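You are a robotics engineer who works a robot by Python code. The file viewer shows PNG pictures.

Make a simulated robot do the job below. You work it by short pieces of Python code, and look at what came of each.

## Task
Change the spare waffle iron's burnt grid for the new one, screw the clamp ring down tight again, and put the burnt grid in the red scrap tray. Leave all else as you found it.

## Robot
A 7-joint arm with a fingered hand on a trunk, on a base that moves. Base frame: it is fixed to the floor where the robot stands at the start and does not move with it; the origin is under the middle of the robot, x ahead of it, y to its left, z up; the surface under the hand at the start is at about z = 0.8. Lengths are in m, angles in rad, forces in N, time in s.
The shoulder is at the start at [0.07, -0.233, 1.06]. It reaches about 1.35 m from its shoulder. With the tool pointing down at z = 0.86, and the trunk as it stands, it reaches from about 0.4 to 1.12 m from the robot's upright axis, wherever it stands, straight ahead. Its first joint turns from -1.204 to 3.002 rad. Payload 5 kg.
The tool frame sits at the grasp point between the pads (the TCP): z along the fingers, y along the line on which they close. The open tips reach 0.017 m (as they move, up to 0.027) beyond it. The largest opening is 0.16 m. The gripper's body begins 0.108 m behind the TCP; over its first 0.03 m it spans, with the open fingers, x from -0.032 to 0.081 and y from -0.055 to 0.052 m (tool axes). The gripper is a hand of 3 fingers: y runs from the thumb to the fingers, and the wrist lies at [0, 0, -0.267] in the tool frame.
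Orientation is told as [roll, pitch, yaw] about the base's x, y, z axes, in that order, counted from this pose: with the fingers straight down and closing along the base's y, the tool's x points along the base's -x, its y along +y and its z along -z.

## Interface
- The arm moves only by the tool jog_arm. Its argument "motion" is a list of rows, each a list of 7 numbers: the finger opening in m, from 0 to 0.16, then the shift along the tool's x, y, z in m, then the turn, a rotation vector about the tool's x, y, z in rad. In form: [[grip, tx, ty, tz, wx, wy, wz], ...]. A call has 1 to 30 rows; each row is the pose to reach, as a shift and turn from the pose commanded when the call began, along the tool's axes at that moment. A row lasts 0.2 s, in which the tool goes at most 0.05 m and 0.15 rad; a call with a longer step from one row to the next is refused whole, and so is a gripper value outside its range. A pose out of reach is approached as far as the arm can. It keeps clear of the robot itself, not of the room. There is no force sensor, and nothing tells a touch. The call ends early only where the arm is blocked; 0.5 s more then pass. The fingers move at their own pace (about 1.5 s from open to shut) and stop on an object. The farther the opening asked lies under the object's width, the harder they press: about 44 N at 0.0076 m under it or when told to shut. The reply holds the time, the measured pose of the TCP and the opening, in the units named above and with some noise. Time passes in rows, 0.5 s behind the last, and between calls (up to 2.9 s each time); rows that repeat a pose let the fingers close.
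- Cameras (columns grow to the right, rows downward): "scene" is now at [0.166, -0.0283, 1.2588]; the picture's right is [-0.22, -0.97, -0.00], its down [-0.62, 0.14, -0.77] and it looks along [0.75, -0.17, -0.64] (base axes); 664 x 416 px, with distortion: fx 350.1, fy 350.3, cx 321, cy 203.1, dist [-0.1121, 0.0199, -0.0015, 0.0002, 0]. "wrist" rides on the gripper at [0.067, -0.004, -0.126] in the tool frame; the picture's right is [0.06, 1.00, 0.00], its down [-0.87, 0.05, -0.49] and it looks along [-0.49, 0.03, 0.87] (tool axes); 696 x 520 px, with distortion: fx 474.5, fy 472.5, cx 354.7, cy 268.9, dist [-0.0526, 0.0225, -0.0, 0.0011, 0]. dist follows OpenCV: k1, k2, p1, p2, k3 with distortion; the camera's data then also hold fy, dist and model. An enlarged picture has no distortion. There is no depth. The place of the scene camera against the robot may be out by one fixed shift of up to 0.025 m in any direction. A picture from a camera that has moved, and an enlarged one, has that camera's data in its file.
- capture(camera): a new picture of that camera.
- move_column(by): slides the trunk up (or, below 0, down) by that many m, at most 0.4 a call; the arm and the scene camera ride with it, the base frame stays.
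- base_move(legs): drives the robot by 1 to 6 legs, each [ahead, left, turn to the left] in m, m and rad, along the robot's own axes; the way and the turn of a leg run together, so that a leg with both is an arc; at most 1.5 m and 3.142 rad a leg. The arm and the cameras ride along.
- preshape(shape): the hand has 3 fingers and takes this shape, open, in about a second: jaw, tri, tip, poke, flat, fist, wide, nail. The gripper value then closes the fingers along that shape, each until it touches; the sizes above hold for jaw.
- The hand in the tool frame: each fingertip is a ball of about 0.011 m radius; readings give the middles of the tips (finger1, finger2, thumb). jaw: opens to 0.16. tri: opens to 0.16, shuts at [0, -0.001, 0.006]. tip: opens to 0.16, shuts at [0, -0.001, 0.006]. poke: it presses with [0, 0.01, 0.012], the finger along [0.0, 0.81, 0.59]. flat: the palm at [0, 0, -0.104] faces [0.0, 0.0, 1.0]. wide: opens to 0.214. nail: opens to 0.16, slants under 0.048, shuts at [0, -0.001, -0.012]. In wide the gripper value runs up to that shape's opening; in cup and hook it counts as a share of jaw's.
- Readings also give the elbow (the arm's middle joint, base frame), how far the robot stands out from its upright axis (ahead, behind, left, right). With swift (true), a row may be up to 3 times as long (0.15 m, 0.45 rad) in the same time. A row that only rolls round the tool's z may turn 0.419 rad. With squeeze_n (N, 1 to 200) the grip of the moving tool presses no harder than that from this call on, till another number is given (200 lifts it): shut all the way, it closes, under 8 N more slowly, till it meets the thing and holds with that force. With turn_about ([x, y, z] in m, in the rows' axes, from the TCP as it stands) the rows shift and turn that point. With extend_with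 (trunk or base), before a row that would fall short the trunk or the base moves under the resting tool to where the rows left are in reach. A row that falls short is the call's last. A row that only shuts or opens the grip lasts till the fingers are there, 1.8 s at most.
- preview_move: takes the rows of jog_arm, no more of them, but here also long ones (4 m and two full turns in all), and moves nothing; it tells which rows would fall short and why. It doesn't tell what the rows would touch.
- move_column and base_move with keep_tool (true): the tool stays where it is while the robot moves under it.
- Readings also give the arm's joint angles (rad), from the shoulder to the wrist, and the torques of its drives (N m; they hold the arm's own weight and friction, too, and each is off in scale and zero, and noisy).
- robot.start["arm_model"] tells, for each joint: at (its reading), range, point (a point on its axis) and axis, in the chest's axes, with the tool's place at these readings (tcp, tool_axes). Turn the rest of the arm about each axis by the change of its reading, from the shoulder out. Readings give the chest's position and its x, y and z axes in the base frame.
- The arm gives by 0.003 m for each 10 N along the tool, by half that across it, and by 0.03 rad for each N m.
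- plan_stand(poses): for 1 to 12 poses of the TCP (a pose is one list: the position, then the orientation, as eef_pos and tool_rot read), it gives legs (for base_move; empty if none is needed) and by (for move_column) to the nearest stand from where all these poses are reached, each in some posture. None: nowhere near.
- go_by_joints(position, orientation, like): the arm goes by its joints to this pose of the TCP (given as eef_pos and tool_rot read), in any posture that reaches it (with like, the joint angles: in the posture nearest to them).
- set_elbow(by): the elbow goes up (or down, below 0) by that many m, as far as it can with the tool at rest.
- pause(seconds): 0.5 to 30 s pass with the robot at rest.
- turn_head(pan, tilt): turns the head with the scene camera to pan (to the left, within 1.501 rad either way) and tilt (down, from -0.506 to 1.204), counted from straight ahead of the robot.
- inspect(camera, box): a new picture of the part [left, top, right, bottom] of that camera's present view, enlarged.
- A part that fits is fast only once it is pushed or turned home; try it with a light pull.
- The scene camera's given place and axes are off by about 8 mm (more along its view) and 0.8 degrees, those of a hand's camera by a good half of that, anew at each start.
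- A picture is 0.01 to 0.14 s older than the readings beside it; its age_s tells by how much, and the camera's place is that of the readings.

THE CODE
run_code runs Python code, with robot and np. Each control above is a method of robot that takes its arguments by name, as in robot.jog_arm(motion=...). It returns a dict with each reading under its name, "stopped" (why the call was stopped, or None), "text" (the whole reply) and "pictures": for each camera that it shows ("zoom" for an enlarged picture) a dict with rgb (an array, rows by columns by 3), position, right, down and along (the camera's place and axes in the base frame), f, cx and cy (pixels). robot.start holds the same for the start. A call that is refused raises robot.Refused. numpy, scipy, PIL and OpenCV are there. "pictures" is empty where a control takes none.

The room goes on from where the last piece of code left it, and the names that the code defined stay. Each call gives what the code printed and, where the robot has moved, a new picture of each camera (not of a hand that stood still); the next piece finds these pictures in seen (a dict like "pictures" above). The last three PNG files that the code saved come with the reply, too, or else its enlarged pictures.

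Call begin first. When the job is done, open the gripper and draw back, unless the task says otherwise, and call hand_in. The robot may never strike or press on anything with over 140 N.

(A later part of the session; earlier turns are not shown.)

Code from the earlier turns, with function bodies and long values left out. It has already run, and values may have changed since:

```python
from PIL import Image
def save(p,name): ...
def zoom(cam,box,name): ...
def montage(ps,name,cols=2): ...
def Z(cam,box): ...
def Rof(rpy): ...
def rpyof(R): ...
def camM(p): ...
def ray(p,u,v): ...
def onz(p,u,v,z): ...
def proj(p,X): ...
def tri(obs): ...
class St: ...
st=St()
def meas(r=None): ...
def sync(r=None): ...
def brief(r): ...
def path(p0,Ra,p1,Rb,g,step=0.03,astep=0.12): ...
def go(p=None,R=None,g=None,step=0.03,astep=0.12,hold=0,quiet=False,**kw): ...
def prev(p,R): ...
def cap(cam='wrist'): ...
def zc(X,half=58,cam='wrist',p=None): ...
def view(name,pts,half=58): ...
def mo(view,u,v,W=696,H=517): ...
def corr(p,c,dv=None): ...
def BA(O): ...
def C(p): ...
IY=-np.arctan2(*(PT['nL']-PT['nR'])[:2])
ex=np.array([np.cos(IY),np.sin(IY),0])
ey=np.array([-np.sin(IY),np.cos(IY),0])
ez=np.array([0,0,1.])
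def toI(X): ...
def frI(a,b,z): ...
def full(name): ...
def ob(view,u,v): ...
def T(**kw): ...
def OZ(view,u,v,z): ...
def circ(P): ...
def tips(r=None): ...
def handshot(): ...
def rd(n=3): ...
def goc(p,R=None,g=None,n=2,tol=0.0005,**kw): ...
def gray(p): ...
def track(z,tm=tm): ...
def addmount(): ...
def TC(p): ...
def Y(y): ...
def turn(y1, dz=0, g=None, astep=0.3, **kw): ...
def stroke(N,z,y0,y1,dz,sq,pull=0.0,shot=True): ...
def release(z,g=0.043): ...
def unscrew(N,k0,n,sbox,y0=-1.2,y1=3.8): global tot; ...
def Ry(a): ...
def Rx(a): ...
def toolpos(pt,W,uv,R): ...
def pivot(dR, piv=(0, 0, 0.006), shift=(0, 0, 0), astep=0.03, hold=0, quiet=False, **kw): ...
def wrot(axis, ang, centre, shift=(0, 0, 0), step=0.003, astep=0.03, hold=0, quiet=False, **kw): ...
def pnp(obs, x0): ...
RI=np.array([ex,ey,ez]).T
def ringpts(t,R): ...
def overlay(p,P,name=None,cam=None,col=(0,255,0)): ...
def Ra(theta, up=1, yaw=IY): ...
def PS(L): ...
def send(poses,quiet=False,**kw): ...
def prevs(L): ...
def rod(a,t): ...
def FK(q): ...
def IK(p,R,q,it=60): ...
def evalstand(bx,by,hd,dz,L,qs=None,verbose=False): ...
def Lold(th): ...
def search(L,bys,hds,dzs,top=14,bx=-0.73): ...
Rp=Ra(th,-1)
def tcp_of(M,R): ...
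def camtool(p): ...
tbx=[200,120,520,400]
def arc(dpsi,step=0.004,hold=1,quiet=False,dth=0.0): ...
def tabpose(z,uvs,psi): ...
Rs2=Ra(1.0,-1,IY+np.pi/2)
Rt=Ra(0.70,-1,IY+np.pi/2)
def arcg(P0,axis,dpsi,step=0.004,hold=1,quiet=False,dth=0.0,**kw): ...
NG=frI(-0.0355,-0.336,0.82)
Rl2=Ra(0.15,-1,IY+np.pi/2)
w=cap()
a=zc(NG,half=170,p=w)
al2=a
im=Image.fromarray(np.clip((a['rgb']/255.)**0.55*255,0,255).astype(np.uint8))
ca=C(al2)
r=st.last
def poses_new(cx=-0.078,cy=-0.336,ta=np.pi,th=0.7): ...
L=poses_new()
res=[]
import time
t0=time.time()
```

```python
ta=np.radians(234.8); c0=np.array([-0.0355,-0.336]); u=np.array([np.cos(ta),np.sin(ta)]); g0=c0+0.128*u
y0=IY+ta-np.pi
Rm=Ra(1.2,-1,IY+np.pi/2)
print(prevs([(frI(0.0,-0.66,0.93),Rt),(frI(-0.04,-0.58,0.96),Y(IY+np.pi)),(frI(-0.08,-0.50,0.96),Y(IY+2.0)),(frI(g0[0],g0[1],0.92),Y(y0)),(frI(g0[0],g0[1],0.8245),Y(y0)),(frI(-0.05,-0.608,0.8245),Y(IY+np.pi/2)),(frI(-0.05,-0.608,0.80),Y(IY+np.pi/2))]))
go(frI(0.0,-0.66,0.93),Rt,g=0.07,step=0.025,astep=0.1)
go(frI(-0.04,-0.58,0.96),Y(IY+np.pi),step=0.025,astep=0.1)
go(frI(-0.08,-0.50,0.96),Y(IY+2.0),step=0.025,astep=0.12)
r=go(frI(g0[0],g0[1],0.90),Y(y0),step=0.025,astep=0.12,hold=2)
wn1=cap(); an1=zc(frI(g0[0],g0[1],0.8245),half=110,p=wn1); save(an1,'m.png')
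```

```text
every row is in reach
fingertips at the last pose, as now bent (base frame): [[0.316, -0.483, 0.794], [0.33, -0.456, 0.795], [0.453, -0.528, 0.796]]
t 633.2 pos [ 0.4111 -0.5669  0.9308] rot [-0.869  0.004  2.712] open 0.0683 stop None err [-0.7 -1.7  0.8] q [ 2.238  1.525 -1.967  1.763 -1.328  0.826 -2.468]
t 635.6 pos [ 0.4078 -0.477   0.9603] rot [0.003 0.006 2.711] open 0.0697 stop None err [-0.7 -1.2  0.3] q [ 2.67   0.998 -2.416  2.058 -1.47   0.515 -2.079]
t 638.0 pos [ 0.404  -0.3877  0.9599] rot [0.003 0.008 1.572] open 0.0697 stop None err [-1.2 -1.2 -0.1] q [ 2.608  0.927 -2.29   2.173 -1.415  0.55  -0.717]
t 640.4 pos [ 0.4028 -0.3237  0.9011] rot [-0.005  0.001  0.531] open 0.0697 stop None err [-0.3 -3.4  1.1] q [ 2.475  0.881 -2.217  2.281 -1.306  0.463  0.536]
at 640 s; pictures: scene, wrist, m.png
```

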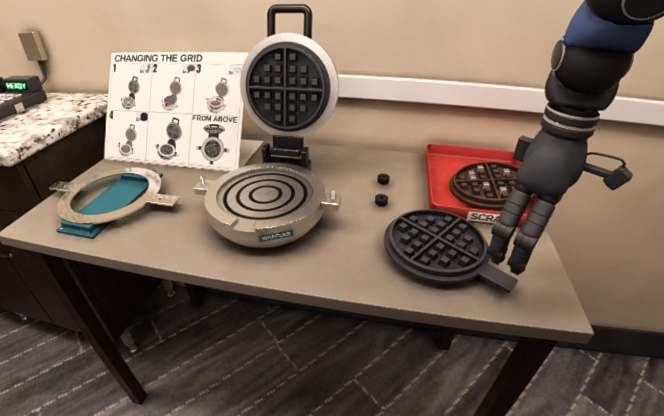

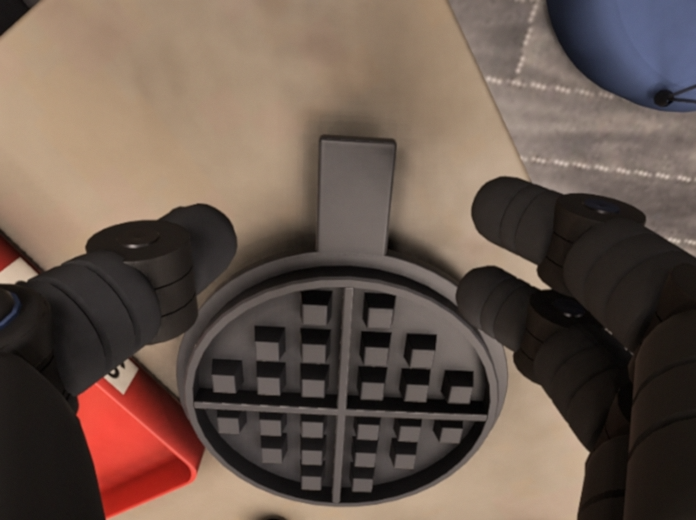

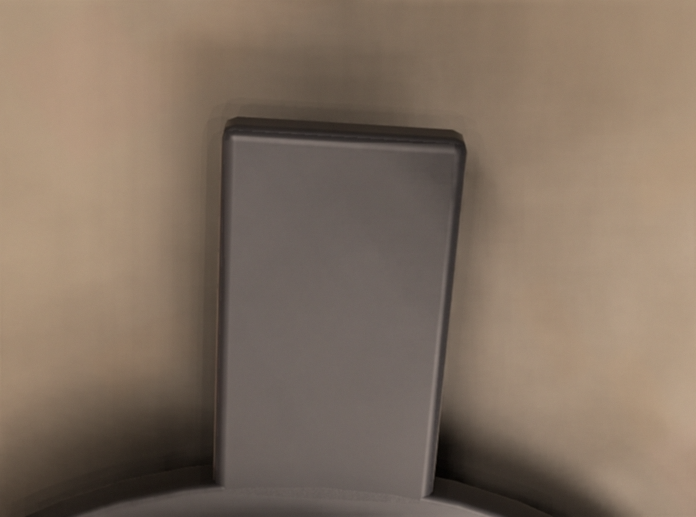

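```python
ca=C(an1)
P=[toI(onz(ca,u_,v_,0.8235)) for u_,v_ in [(223,132),(467,147),(213,485),(435,496)]]
for p in P: print(p)
e_=(P[0]+P[1])/2; r_=(P[2]+P[3])/2; u=(e_-r_)[:2]; print(np.linalg.norm(u),np.linalg.norm(P[0]-P[1])); u/=np.linalg.norm(u); ta=np.arctan2(u[1],u[0])%(2*np.pi)
c0=e_[:2]-0.147*u; print(np.degrees(ta),c0, toI(onz(C(wn1),343,411,0.835)))
g0=e_[:2]-0.020*u; y0=IY+ta-np.pi
r=go(frI(g0[0],g0[1],0.84),Y(y0),g=0.052,step=0.015,hold=1)
r=go(frI(g0[0],g0[1],0.8245),step=0.005,hold=2)
a=Z('wrist',[170,100,540,380]); b=zc(frI(g0[0],g0[1],0.83),half=60,cam='scene'); montage([a,b],'m.png')
```

```text
[-0.1054 -0.4647  0.8235]
[-0.133  -0.4454  0.8235]
[-0.0739 -0.4202  0.8235]
[-0.1023 -0.4005  0.8235]
0.05447297433137462 0.03367578698788179
235.20544360872324 [-0.0353 -0.3343] [-0.0347 -0.3327  0.835 ]
t 641.8 pos [ 0.4053 -0.3211  0.8397] rot [-0.003  0.004  0.532] open 0.0521 stop None err [ 0.  -2.  -0.3] q [ 2.382  0.881 -2.243  2.302 -1.253  0.351  0.564]
t 643.3 pos [ 0.4057 -0.3207  0.8242] rot [-0.003  0.002  0.532] open 0.0521 stop None err [ 0.4 -1.6 -0.3] q [ 2.36   0.88  -2.257  2.306 -1.234  0.321  0.565]
at 643 s; pictures: scene, wrist, m.png
```

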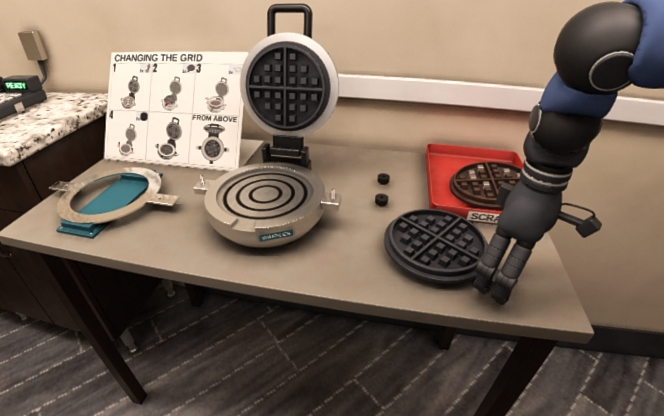

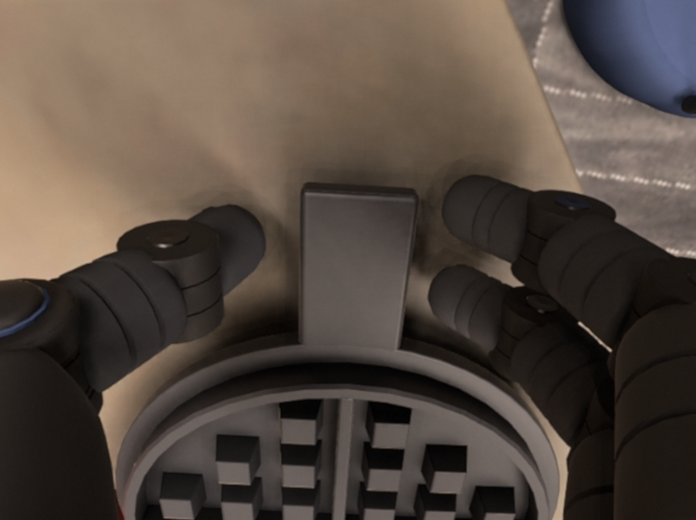

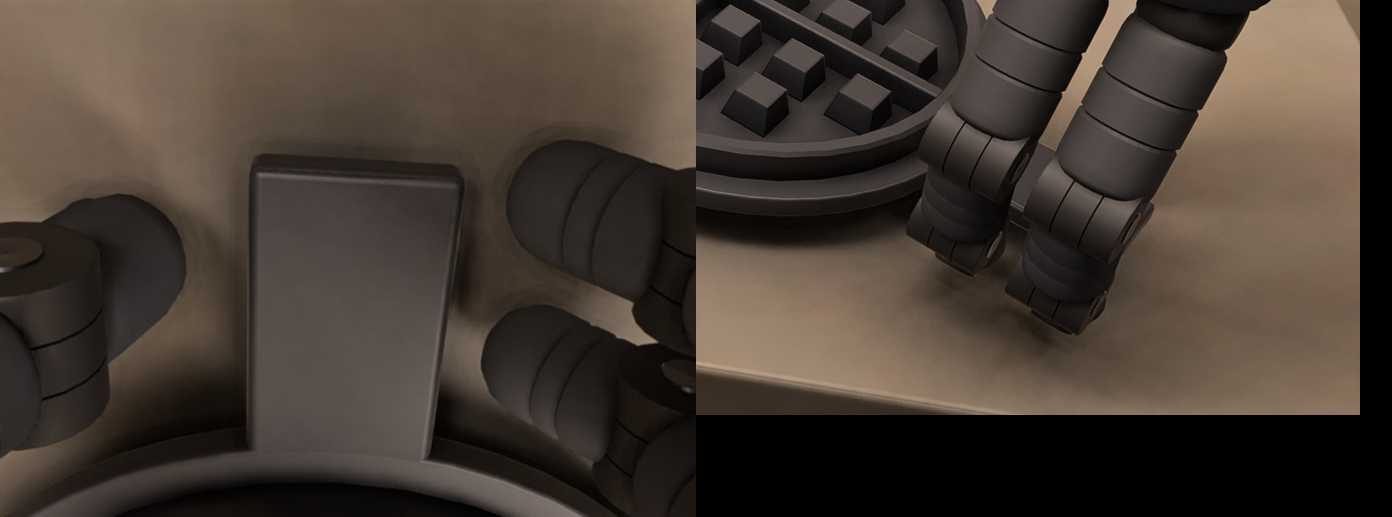

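```python
g0=e_[:2]-0.022*u
go(frI(g0[0],g0[1],0.8245),quiet=True)
r=go(g=0.0,squeeze_n=10); print(tips())
wbx=[170,100,540,380]
a=Z('wrist',wbx)
r=wrot(ez,1.5*np.pi-ta,frI(c0[0],c0[1],0.8245),shift=0.001*ez-0.01*ey-0.004*ex,step=0.004,astep=0.04,hold=1)
b=Z('wrist',wbx); c=zc(frI(-0.04,-0.40,0.82),half=100,cam='scene'); montage([a,b,c],'m.png'); print(toI(st.p))
```

```text
t 645.1 pos [ 0.4064 -0.3202  0.8238] rot [-0.003  0.002  0.532] open 0.0299 stop None err [-0.6 -2.1 -0.7] q [ 2.358  0.876 -2.255  2.304 -1.232  0.319  0.567]
[[ 0.0153  0.0264  0.0057]
 [-0.0151  0.0261  0.0054]
 [ 0.0002 -0.0264  0.0045]]
t 649.5 pos [ 0.4549 -0.377   0.8253] rot [ 0.004 -0.001  1.138] open 0.0284 stop None err [-0.  -1.6 -0.2] q [ 2.361  0.887 -2.321  2.145 -1.239  0.34  -0.216]
[-0.0393 -0.4693  0.8255]
at 650 s; pictures: scene, wrist, m.png
```

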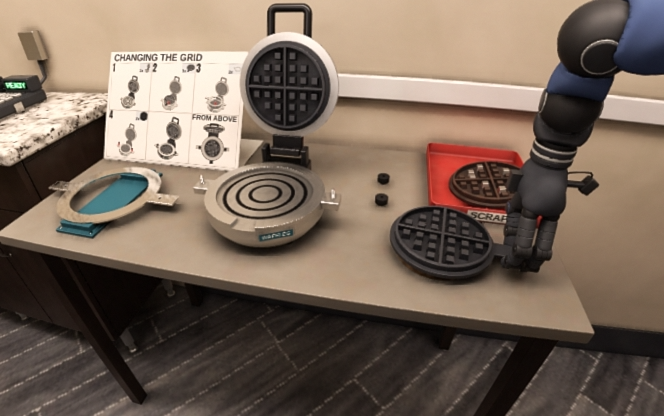

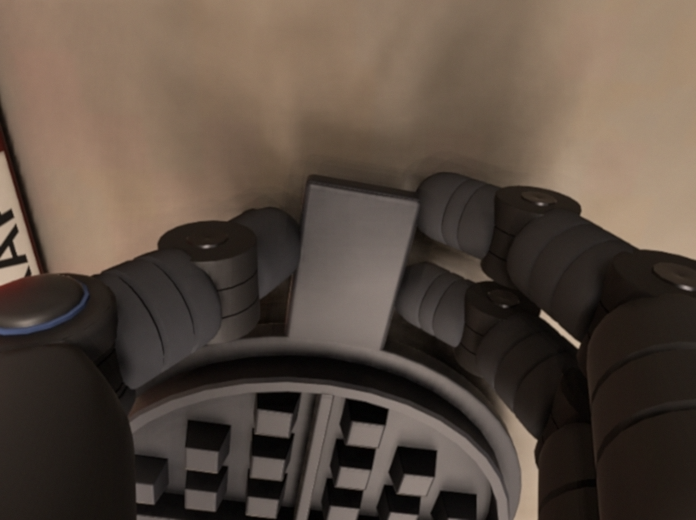

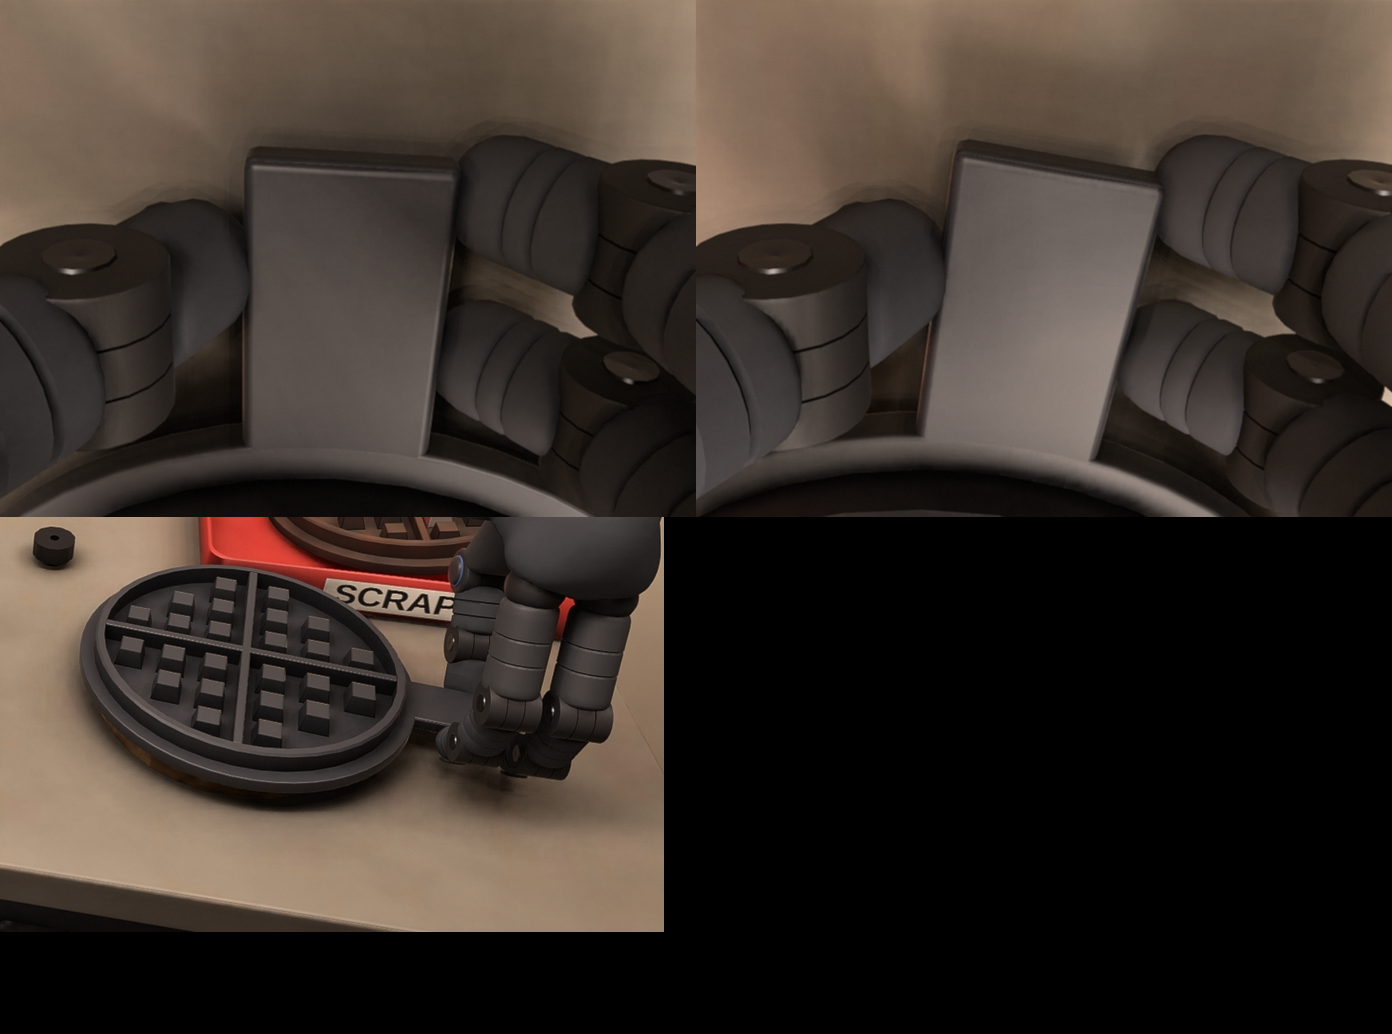

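```python
ca=C(b)
for zt in (0.8245,0.828):
    P=[toI(onz(ca,u_,v_,zt)) for u_,v_ in [(954-696,153),(1161-696,192),(921-696,436),(1098-696,460)]]
    e2=(P[0]+P[1])/2; r2=(P[2]+P[3])/2; u2=(e2-r2)[:2]; u2/=np.linalg.norm(u2)
    print(zt,np.linalg.norm(P[0]-P[1]),e2,np.degrees(np.arctan2(u2[1],u2[0])),e2[:2]-0.147*u2)
print(tips())
d=Z('scene',[380,180,500,255]); save(d,'m.png')
```

```text
0.8245 0.032450553377691024 [-0.0406 -0.491   0.8245] -95.95939692469723 [-0.0253 -0.3448]
0.828 0.031546602519190996 [-0.0404 -0.4923  0.828 ] -95.95939692469726 [-0.0252 -0.3461]
[[ 0.0148  0.0277  0.0068]
 [-0.0154  0.0235  0.0066]
 [ 0.0002 -0.0264  0.0045]]
at 650 s; pictures: m.png
```

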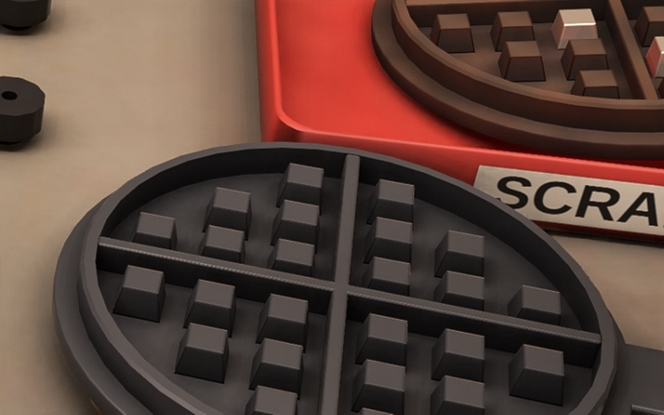

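```python
r=go(frI(-0.058,-0.495,0.8255),Y(IY+np.pi/2+0.03),step=0.003,hold=1)
a=Z('wrist',wbx); sb=[370,170,590,308]; b=Z('scene',sb)
r=go(frI(-0.056,-0.53,0.8255),step=0.004,hold=1)
c=Z('wrist',wbx); d=Z('scene',sb)
montage([a,b,c,d],'m.png'); print(tips())
```

```text
t 652.2 pos [ 0.4259 -0.3929  0.8257] rot [ 0.    -0.002  1.164] open 0.0281 stop None err [-1.4 -1.9  0.2] q [ 2.398  0.948 -2.344  2.194 -1.265  0.325 -0.258]
t 654.3 pos [ 0.4132 -0.4253  0.8264] rot [ 0.002 -0.003  1.168] open 0.0289 stop None err [-1.4 -1.6  0.9] q [ 2.436  1.005 -2.382  2.182 -1.297  0.321 -0.339]
[[ 0.0148  0.0277  0.0068]
 [-0.0147  0.0247  0.0057]
 [ 0.0002 -0.0264  0.0045]]
at 654 s; pictures: scene, wrist, m.png
```

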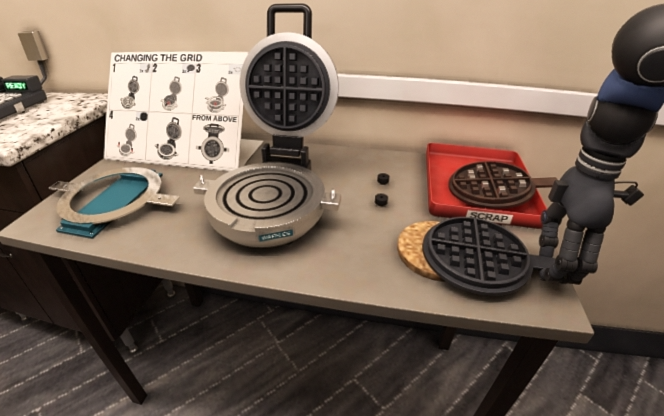

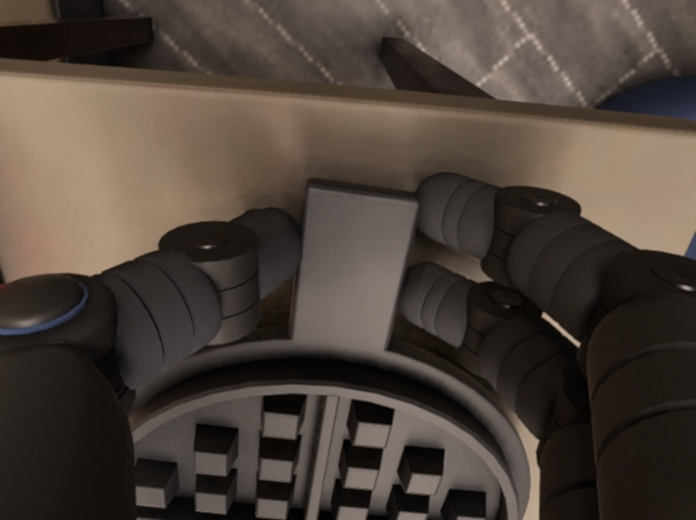

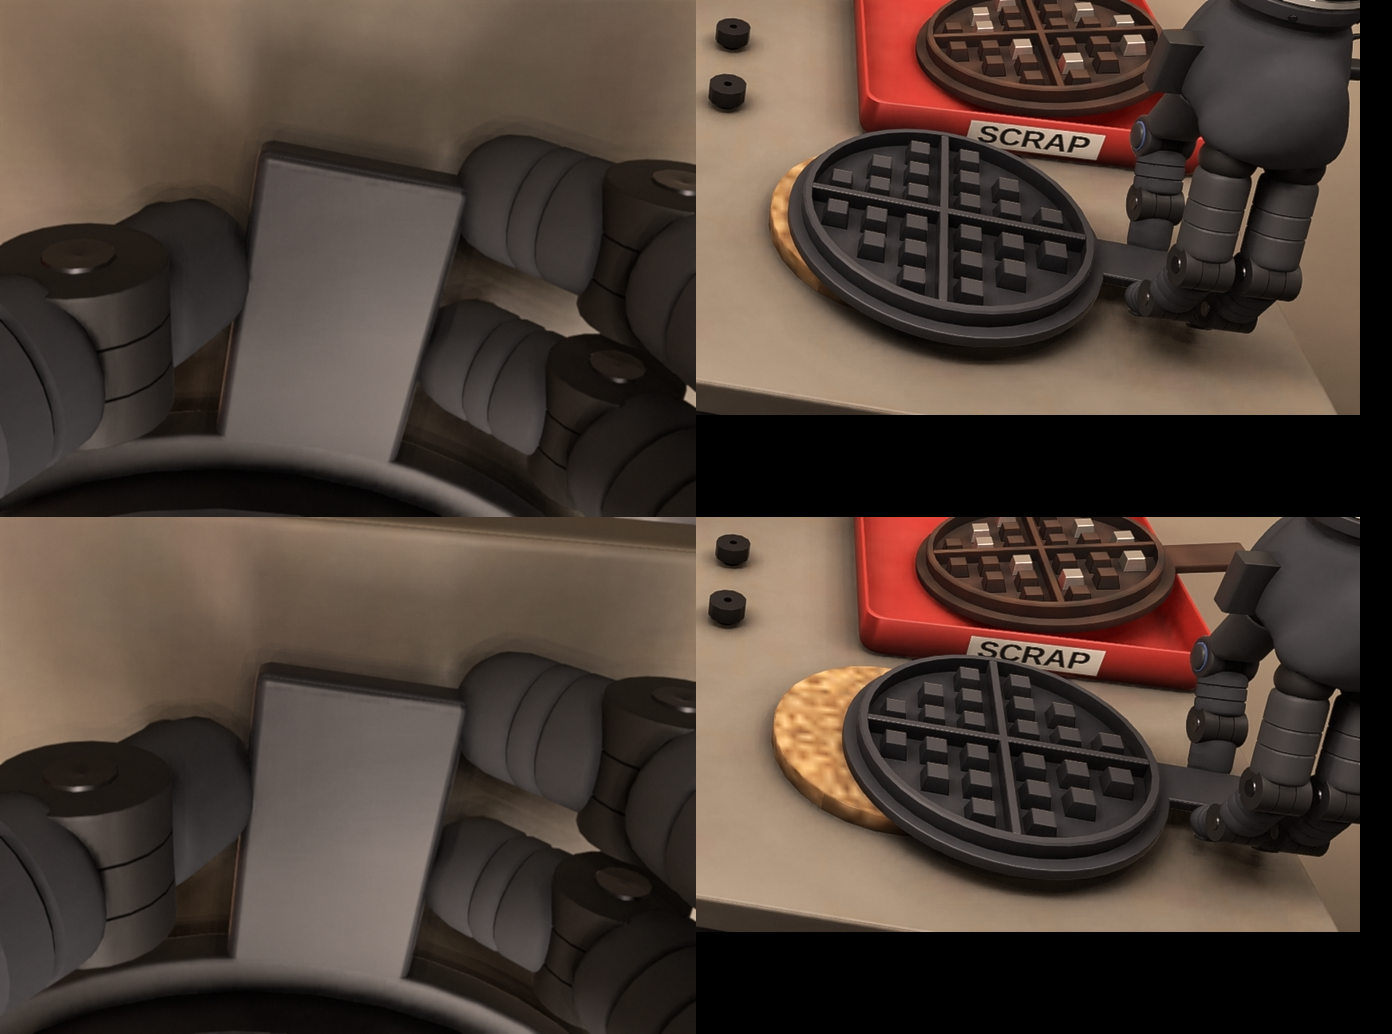

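```python
r=go(frI(-0.052,-0.57,0.826),step=0.004,hold=1)
a=Z('wrist',wbx); b=Z('scene',sb)
r=go(frI(-0.050,-0.604,0.826),step=0.004,hold=1)
c=Z('wrist',wbx); d=Z('scene',sb)
montage([a,b,c,d],'m.png'); print(tips())
```

```text
t 656.8 pos [ 0.4032 -0.4624  0.8257] rot [ 0.002 -0.001  1.168] open 0.0289 stop None err [ 1.5 -0.6 -0.3] q [ 2.475  1.063 -2.419  2.157 -1.339  0.314 -0.426]
t 659.0 pos [ 0.3894 -0.4951  0.8256] rot [ 0.    -0.001  1.169] open 0.0296 stop None err [-0.  -1.6 -0.4] q [ 2.503  1.124 -2.435  2.136 -1.389  0.302 -0.506]
[[ 0.0143  0.0271  0.006 ]
 [-0.015   0.0258  0.0055]
 [ 0.0005 -0.026   0.0054]]
at 659 s; pictures: scene, wrist, m.png
```

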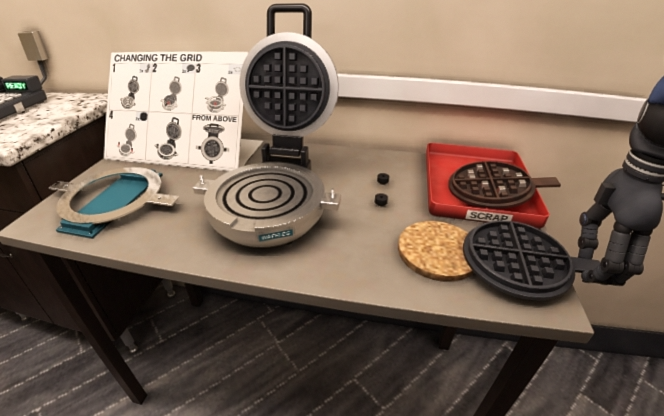

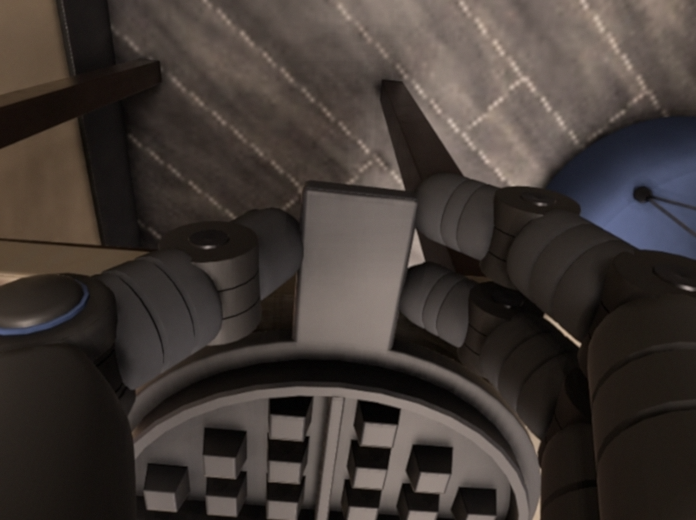

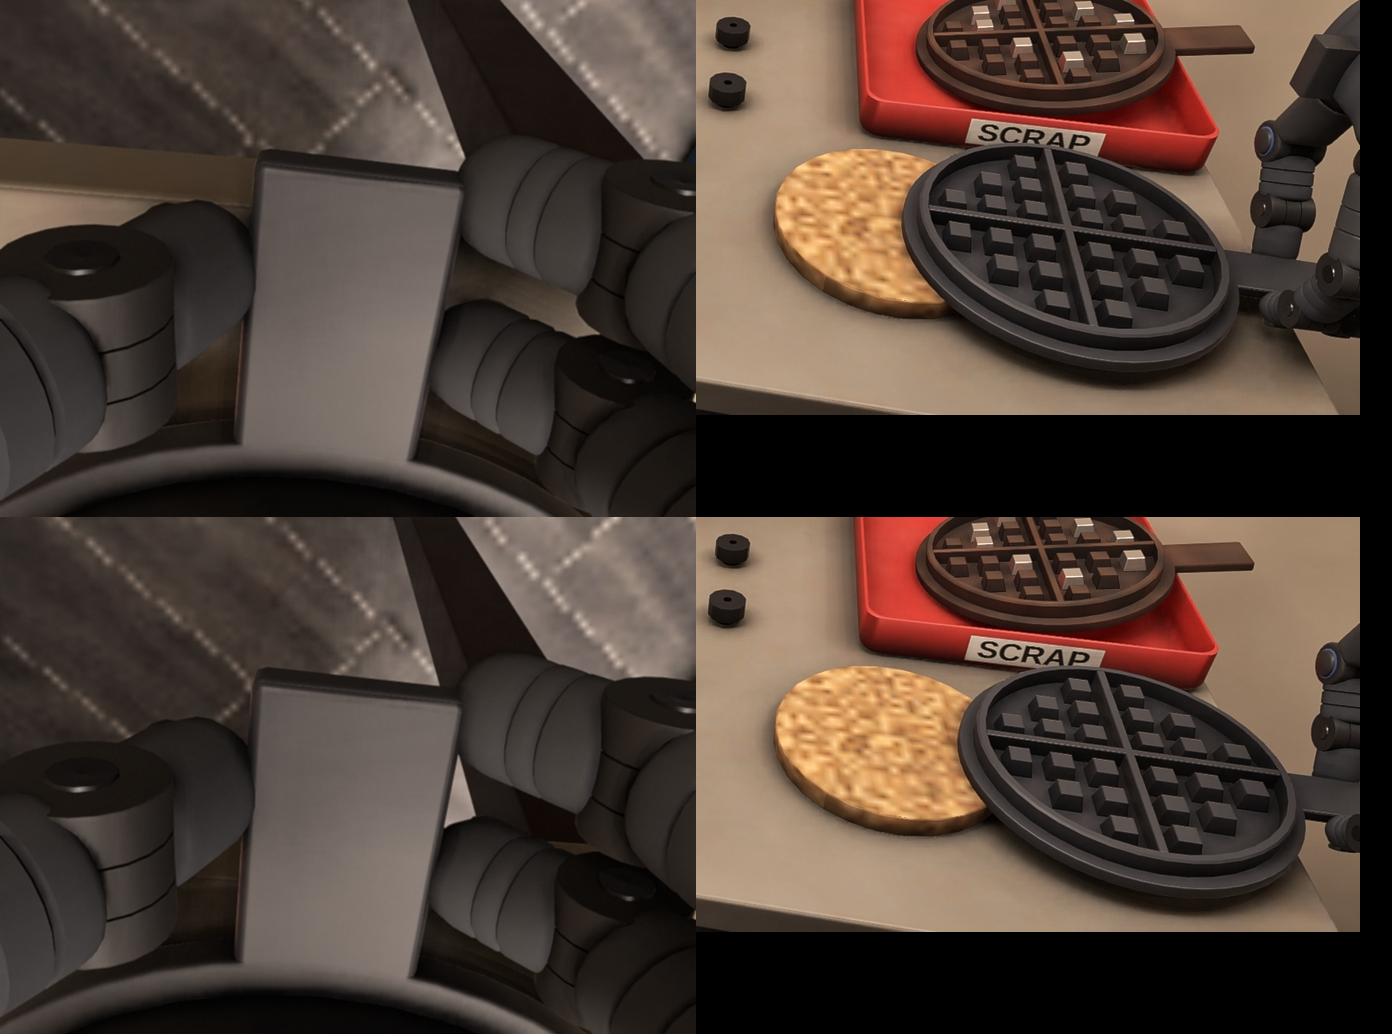

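```python
r=wrot(-ex,-0.102,frI(-0.045,-0.413,0.816),step=0.002,astep=0.02,hold=1)
a=Z('wrist',wbx); sb=[420,180,640,318]; b=Z('scene',sb)
r=go(g=0.05,hold=1)
c=Z('wrist',wbx); d=Z('scene',sb)
r=go(st.p+[0,0,0.06],step=0.01,hold=1)
wn2=cap()
montage([a,b,c,d],'m.png'); print(toI(st.p))
```

```text
t 661.4 pos [ 0.3892 -0.4949  0.8084] rot [-0.004 -0.095  1.174] open 0.0299 stop None err [-0.2 -1.3  1.9] q [ 2.499  1.196 -2.445  2.128 -1.34   0.305 -0.553]
t 662.8 pos [ 0.3898 -0.4953  0.8079] rot [-0.002 -0.095  1.176] open 0.0493 stop None err [ 0.4 -1.7  1.4] q [ 2.498  1.194 -2.445  2.124 -1.34   0.305 -0.555]
t 664.4 pos [ 0.3876 -0.4939  0.8673] rot [-0.003 -0.099  1.176] open 0.0494 stop None err [-1.8 -0.3  0.8] q [ 2.576  1.182 -2.414  2.112 -1.415  0.389 -0.565]
[-0.05   -0.604   0.8665]
at 664 s; pictures: scene, wrist, m.png
```

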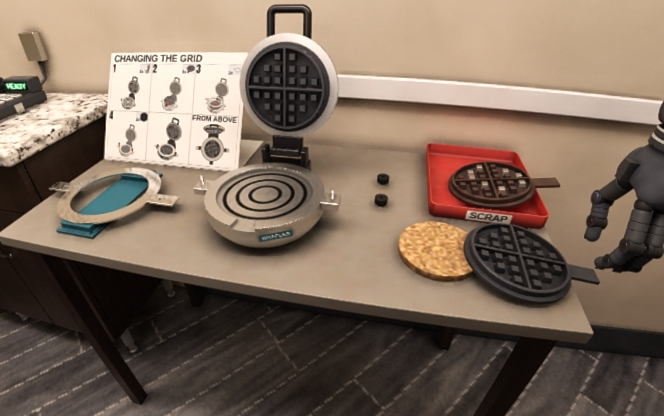

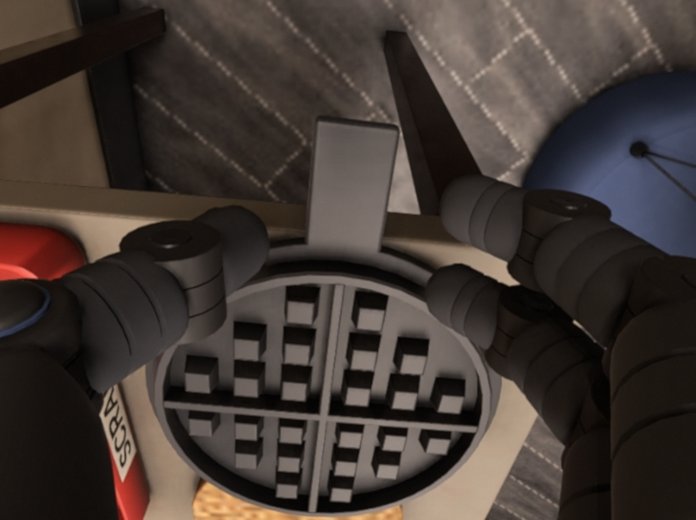

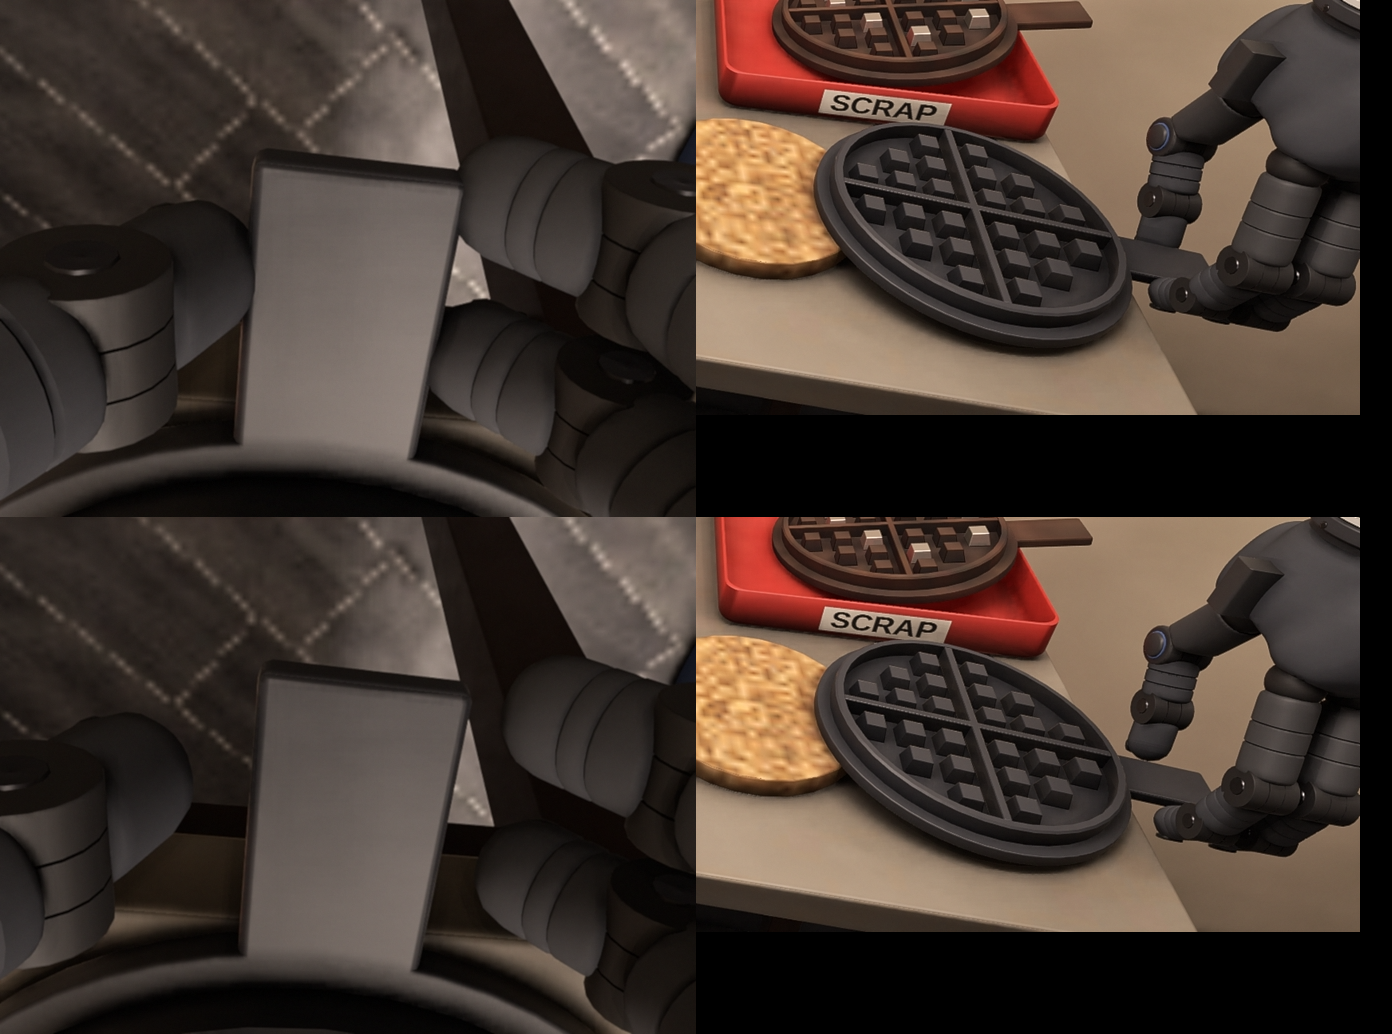

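```python
an2=zc(frI(-0.052,-0.60,0.806),half=110,p=wn2)
Rq=Ra(0.60,-1,IY+np.pi/2)
print(prevs([(frI(-0.05,-0.60,0.93),Y(IY+np.pi/2)),(frI(-0.04,-0.60,0.94),Y(IY+np.pi-0.2)),(frI(-0.04,-0.68,0.90),Rq),(frI(-0.052,-0.68,0.803),Rq),(frI(-0.052,-0.606,0.803),Rq),(frI(-0.052,-0.56,0.93),Rt),(frI(-0.052,-0.51,1.0),Rt),(frI(-0.052,-0.49,1.08),Rs2)]))
save(an2,'m.png')
```

```text
every row is in reach
fingertips at the last pose, as now bent (base frame): [[0.437, -0.42, 1.055], [0.41, -0.406, 1.056], [0.448, -0.358, 1.096]]
at 664 s; pictures: scene, wrist, m.png
```

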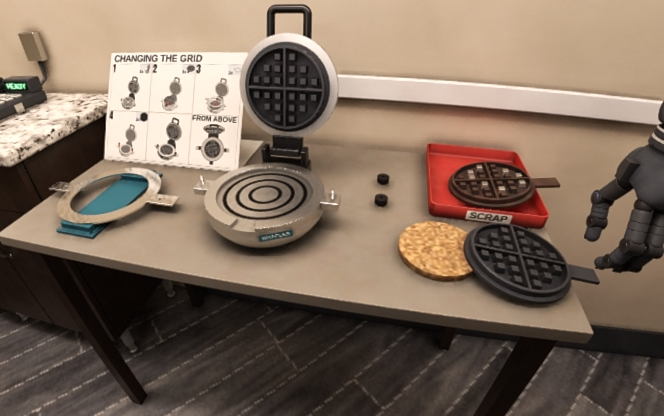

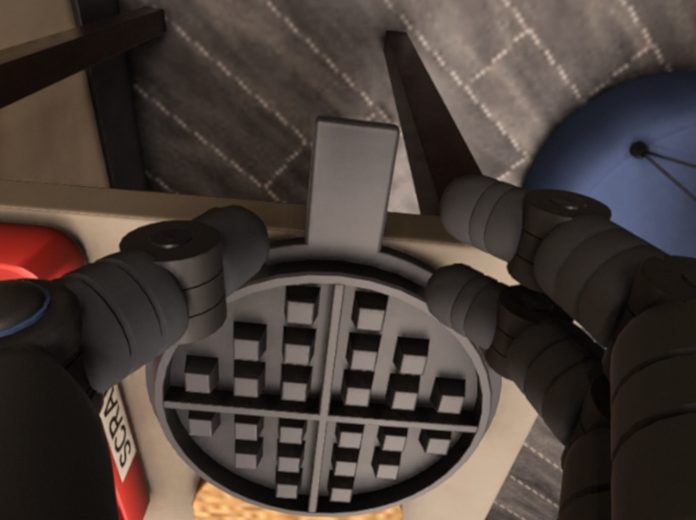

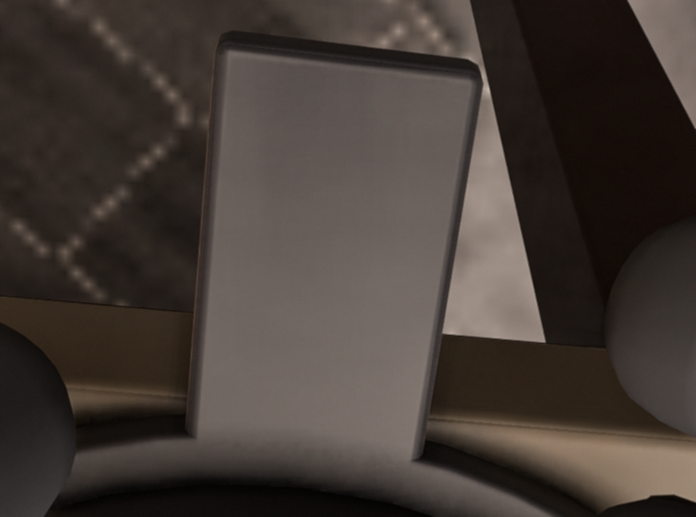

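```python
ca=C(an2)
P=[toI(onz(ca,u_,v_,z_)) for u_,v_,z_ in [(218,44,0.8015),(482,74,0.8015),(187,432,0.807),(424,460,0.807)]]
for p in P: print(p)
e2=(P[0]+P[1])/2; r2=(P[2]+P[3])/2; u2=(e2-r2)[:2]; u2/=np.linalg.norm(u2); print(e2,r2,np.degrees(np.arctan2(u2[1],u2[0])), toI(onz(C(wn2),324,420,0.826)))
go(frI(-0.05,-0.60,0.93),Y(IY+np.pi/2),g=0.04,step=0.02)
go(frI(-0.04,-0.60,0.94),Y(IY+np.pi-0.2),astep=0.2)
go(frI(-0.04,-0.68,0.90),Rq,step=0.02,astep=0.1)
r=go(frI(-0.052,-0.665,0.812),Rq,step=0.015,hold=2)
wn3=cap(); an3=zc(frI(-0.052,-0.61,0.803),half=110,p=wn3); save(an3,'m.png')
```

```text
[-0.0346 -0.6262  0.8015]
[-0.0677 -0.6255  0.8015]
[-0.033  -0.5726  0.807 ]
[-0.067  -0.5711  0.807 ]
[-0.0512 -0.6259  0.8015] [-0.05   -0.5719  0.807 ] -91.24520095043293 [-0.0478 -0.4743  0.826 ]
t 665.7 pos [ 0.3903 -0.4932  0.9334] rot [-0.006  0.002  1.147] open 0.0397 stop None err [-0.8 -3.3  3.4] q [ 2.681  1.049 -2.463  2.089 -1.459  0.466 -0.525]
Traceback (most recent call last):
  File "code105", line 7, in <module>
    go(frI(-0.04,-0.60,0.94),Y(IY+np.pi-0.2),astep=0.2)
    ~~^^^^^^^^^^^^^^^^^^^^^^^^^^^^^^^^^^^^^^^^^^^^^^^^^
  File "code4", line 33, in go
    return send(P,quiet=quiet,**kw)
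  File "code68", line 6, in send
    r=_send(poses[i:i+30],quiet=True,**kw)
  File "code4", line 18, in send
    r=robot.jog_arm(motion=rows,**kw); st.last=r
Refused: row 2 steps farther than a row can; nothing moved
at 666 s; pictures: scene, wrist
```

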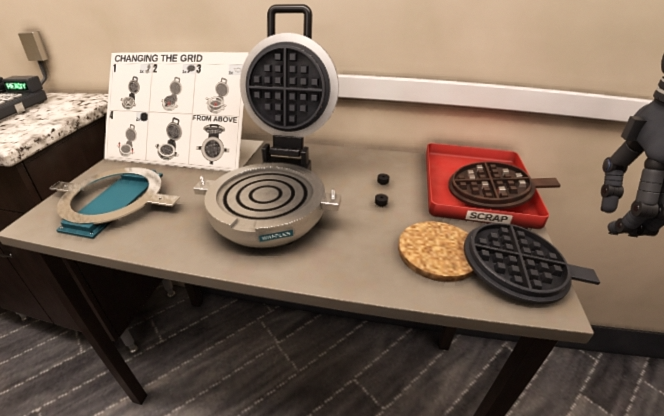

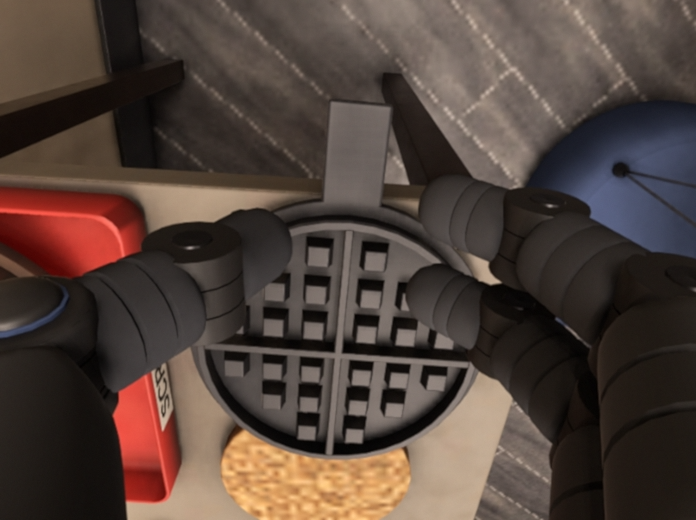

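```python
print(toI(st.p),rpyof(st.R))
go(frI(-0.04,-0.60,0.94),Y(IY+np.pi-0.2),astep=0.13)
go(frI(-0.04,-0.68,0.90),Rq,step=0.02,astep=0.1)
r=go(frI(-0.052,-0.665,0.812),Rq,step=0.015,hold=2)
wn3=cap(); an3=zc(frI(-0.052,-0.61,0.803),half=110,p=wn3); save(an3,'m.png')
```

```text
[-0.05 -0.6   0.93] [0.     0.     1.1441]
t 668.3 pos [ 0.3993 -0.4955  0.9403] rot [-0.001 -0.002  2.512] open 0.0395 stop None err [-0.9 -1.5  0.3] q [ 2.707  1.012 -2.506  2.065 -1.429  0.496 -1.902]
t 670.8 pos [ 0.3671 -0.5669  0.9011] rot [-0.964  0.008  2.715] open 0.0395 stop None err [ 0.  -0.   1.1] q [ 2.4    1.648 -2.15   1.806 -1.319  0.857 -2.52 ]
t 672.6 pos [ 0.3601 -0.5495  0.8143] rot [-0.968  0.004  2.717] open 0.0395 stop None err [-2.3 -1.3  2.3] q [ 2.246  1.682 -2.19   1.855 -1.145  0.803 -2.531]
at 673 s; pictures: scene, wrist, m.png
```

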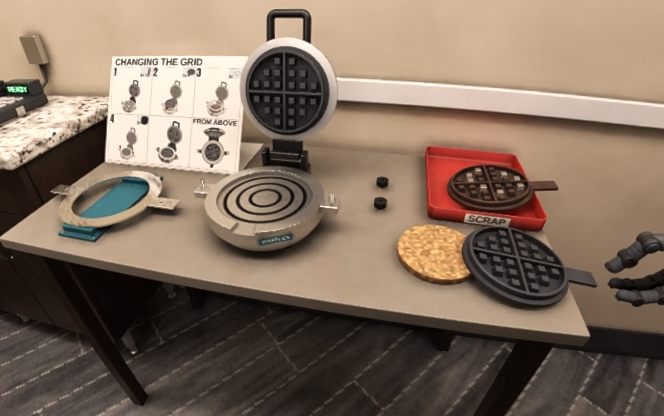

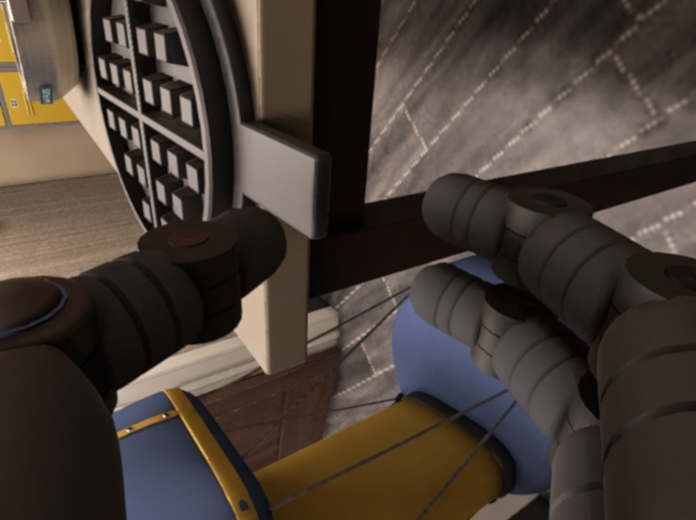

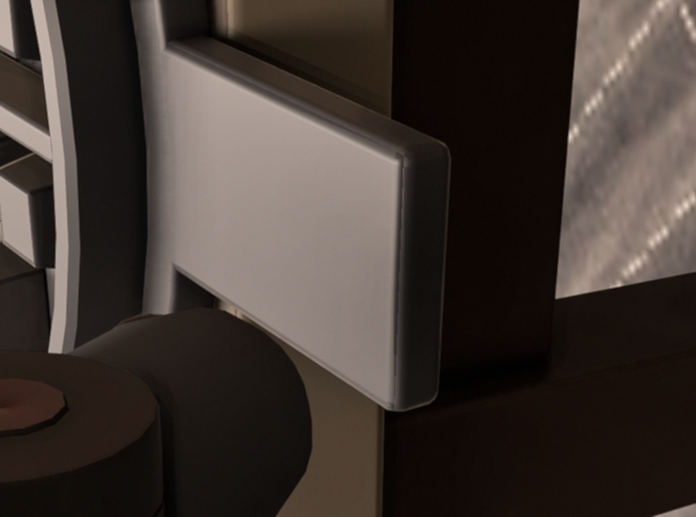

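```python
c2,c3=C(an2),C(an3)
Q=[]
for (a_,b_) in [((218,44),(407,147)),((482,74),(401,414)),((187,432),(168,40)),((424,460),(175,267))]:
    X,res=tri([(c2,*a_),(c3,*b_)]); Q.append(toI(X)); print(toI(X),res)
# pose from the last view alone, in the tool frame
def tabpose2(z,uvs,Rw,Rh,t0=None):
    c=TC(z); model=[(-0.147,-0.016,0),(-0.147,0.016,0),(-0.147,-0.016,-0.0065),(-0.147,0.016,-0.0065),(-0.092,-0.016,0),(-0.092,0.016,0)]
    obs=[(c,m,uv,1) for m,uv in zip(model,uvs) if uv is not None]
    R_=Rh.T@Rw
    return pnp(obs,(R_@np.array([0.124,0,0]) if t0 is None else t0,R_))
print(toI(meas()[0]))
```

```text
[-0.0337 -0.626   0.8026] [0.001 0.001]
[-0.0671 -0.6254  0.8022] [0.0006 0.0006]
[-0.0324 -0.5732  0.8087] [0.0008 0.0008]
[-0.0657 -0.5715  0.8086] [0.0012 0.0012]
[-0.0535 -0.6671  0.8143]
at 673 s; pictures: none, as the robot has not moved
```

```python
Rq=Ra(0.60,-1,IY+np.pi/2-0.02)
Mn=frI(-0.0485,-0.598,0.8005)
r=go(tcp_of(Mn-0.055*ey-0.002*ez-0.001*ex,Rq),Rq,g=0.034,step=0.005,hold=1)
r=go(tcp_of(Mn,Rq),Rq,step=0.005,hold=2)
a=Z('wrist',tbx); sb=[500,210,660,310]; b=Z('scene',sb); montage([a,b],'m.png')
m,Rm_=meas(); print(toI(m+Rm_@[0,0,0.005]))
```

```text
t 673.9 pos [ 0.368  -0.5433  0.8024] rot [-0.968 -0.001  2.695] open 0.0326 stop None err [ 0.2 -1.2  1.1] q [ 2.126  1.676 -2.11   1.869 -1.072  0.791 -2.485]
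t 676.8 pos [ 0.3907 -0.4924  0.8037] rot [-0.968  0.     2.695] open 0.0326 stop None err [-0.8  0.   0.4] q [ 2.098  1.646 -2.112  1.957 -0.944  0.737 -2.349]
[-0.0492 -0.5983  0.8009]
at 677 s; pictures: scene, wrist, m.png
```

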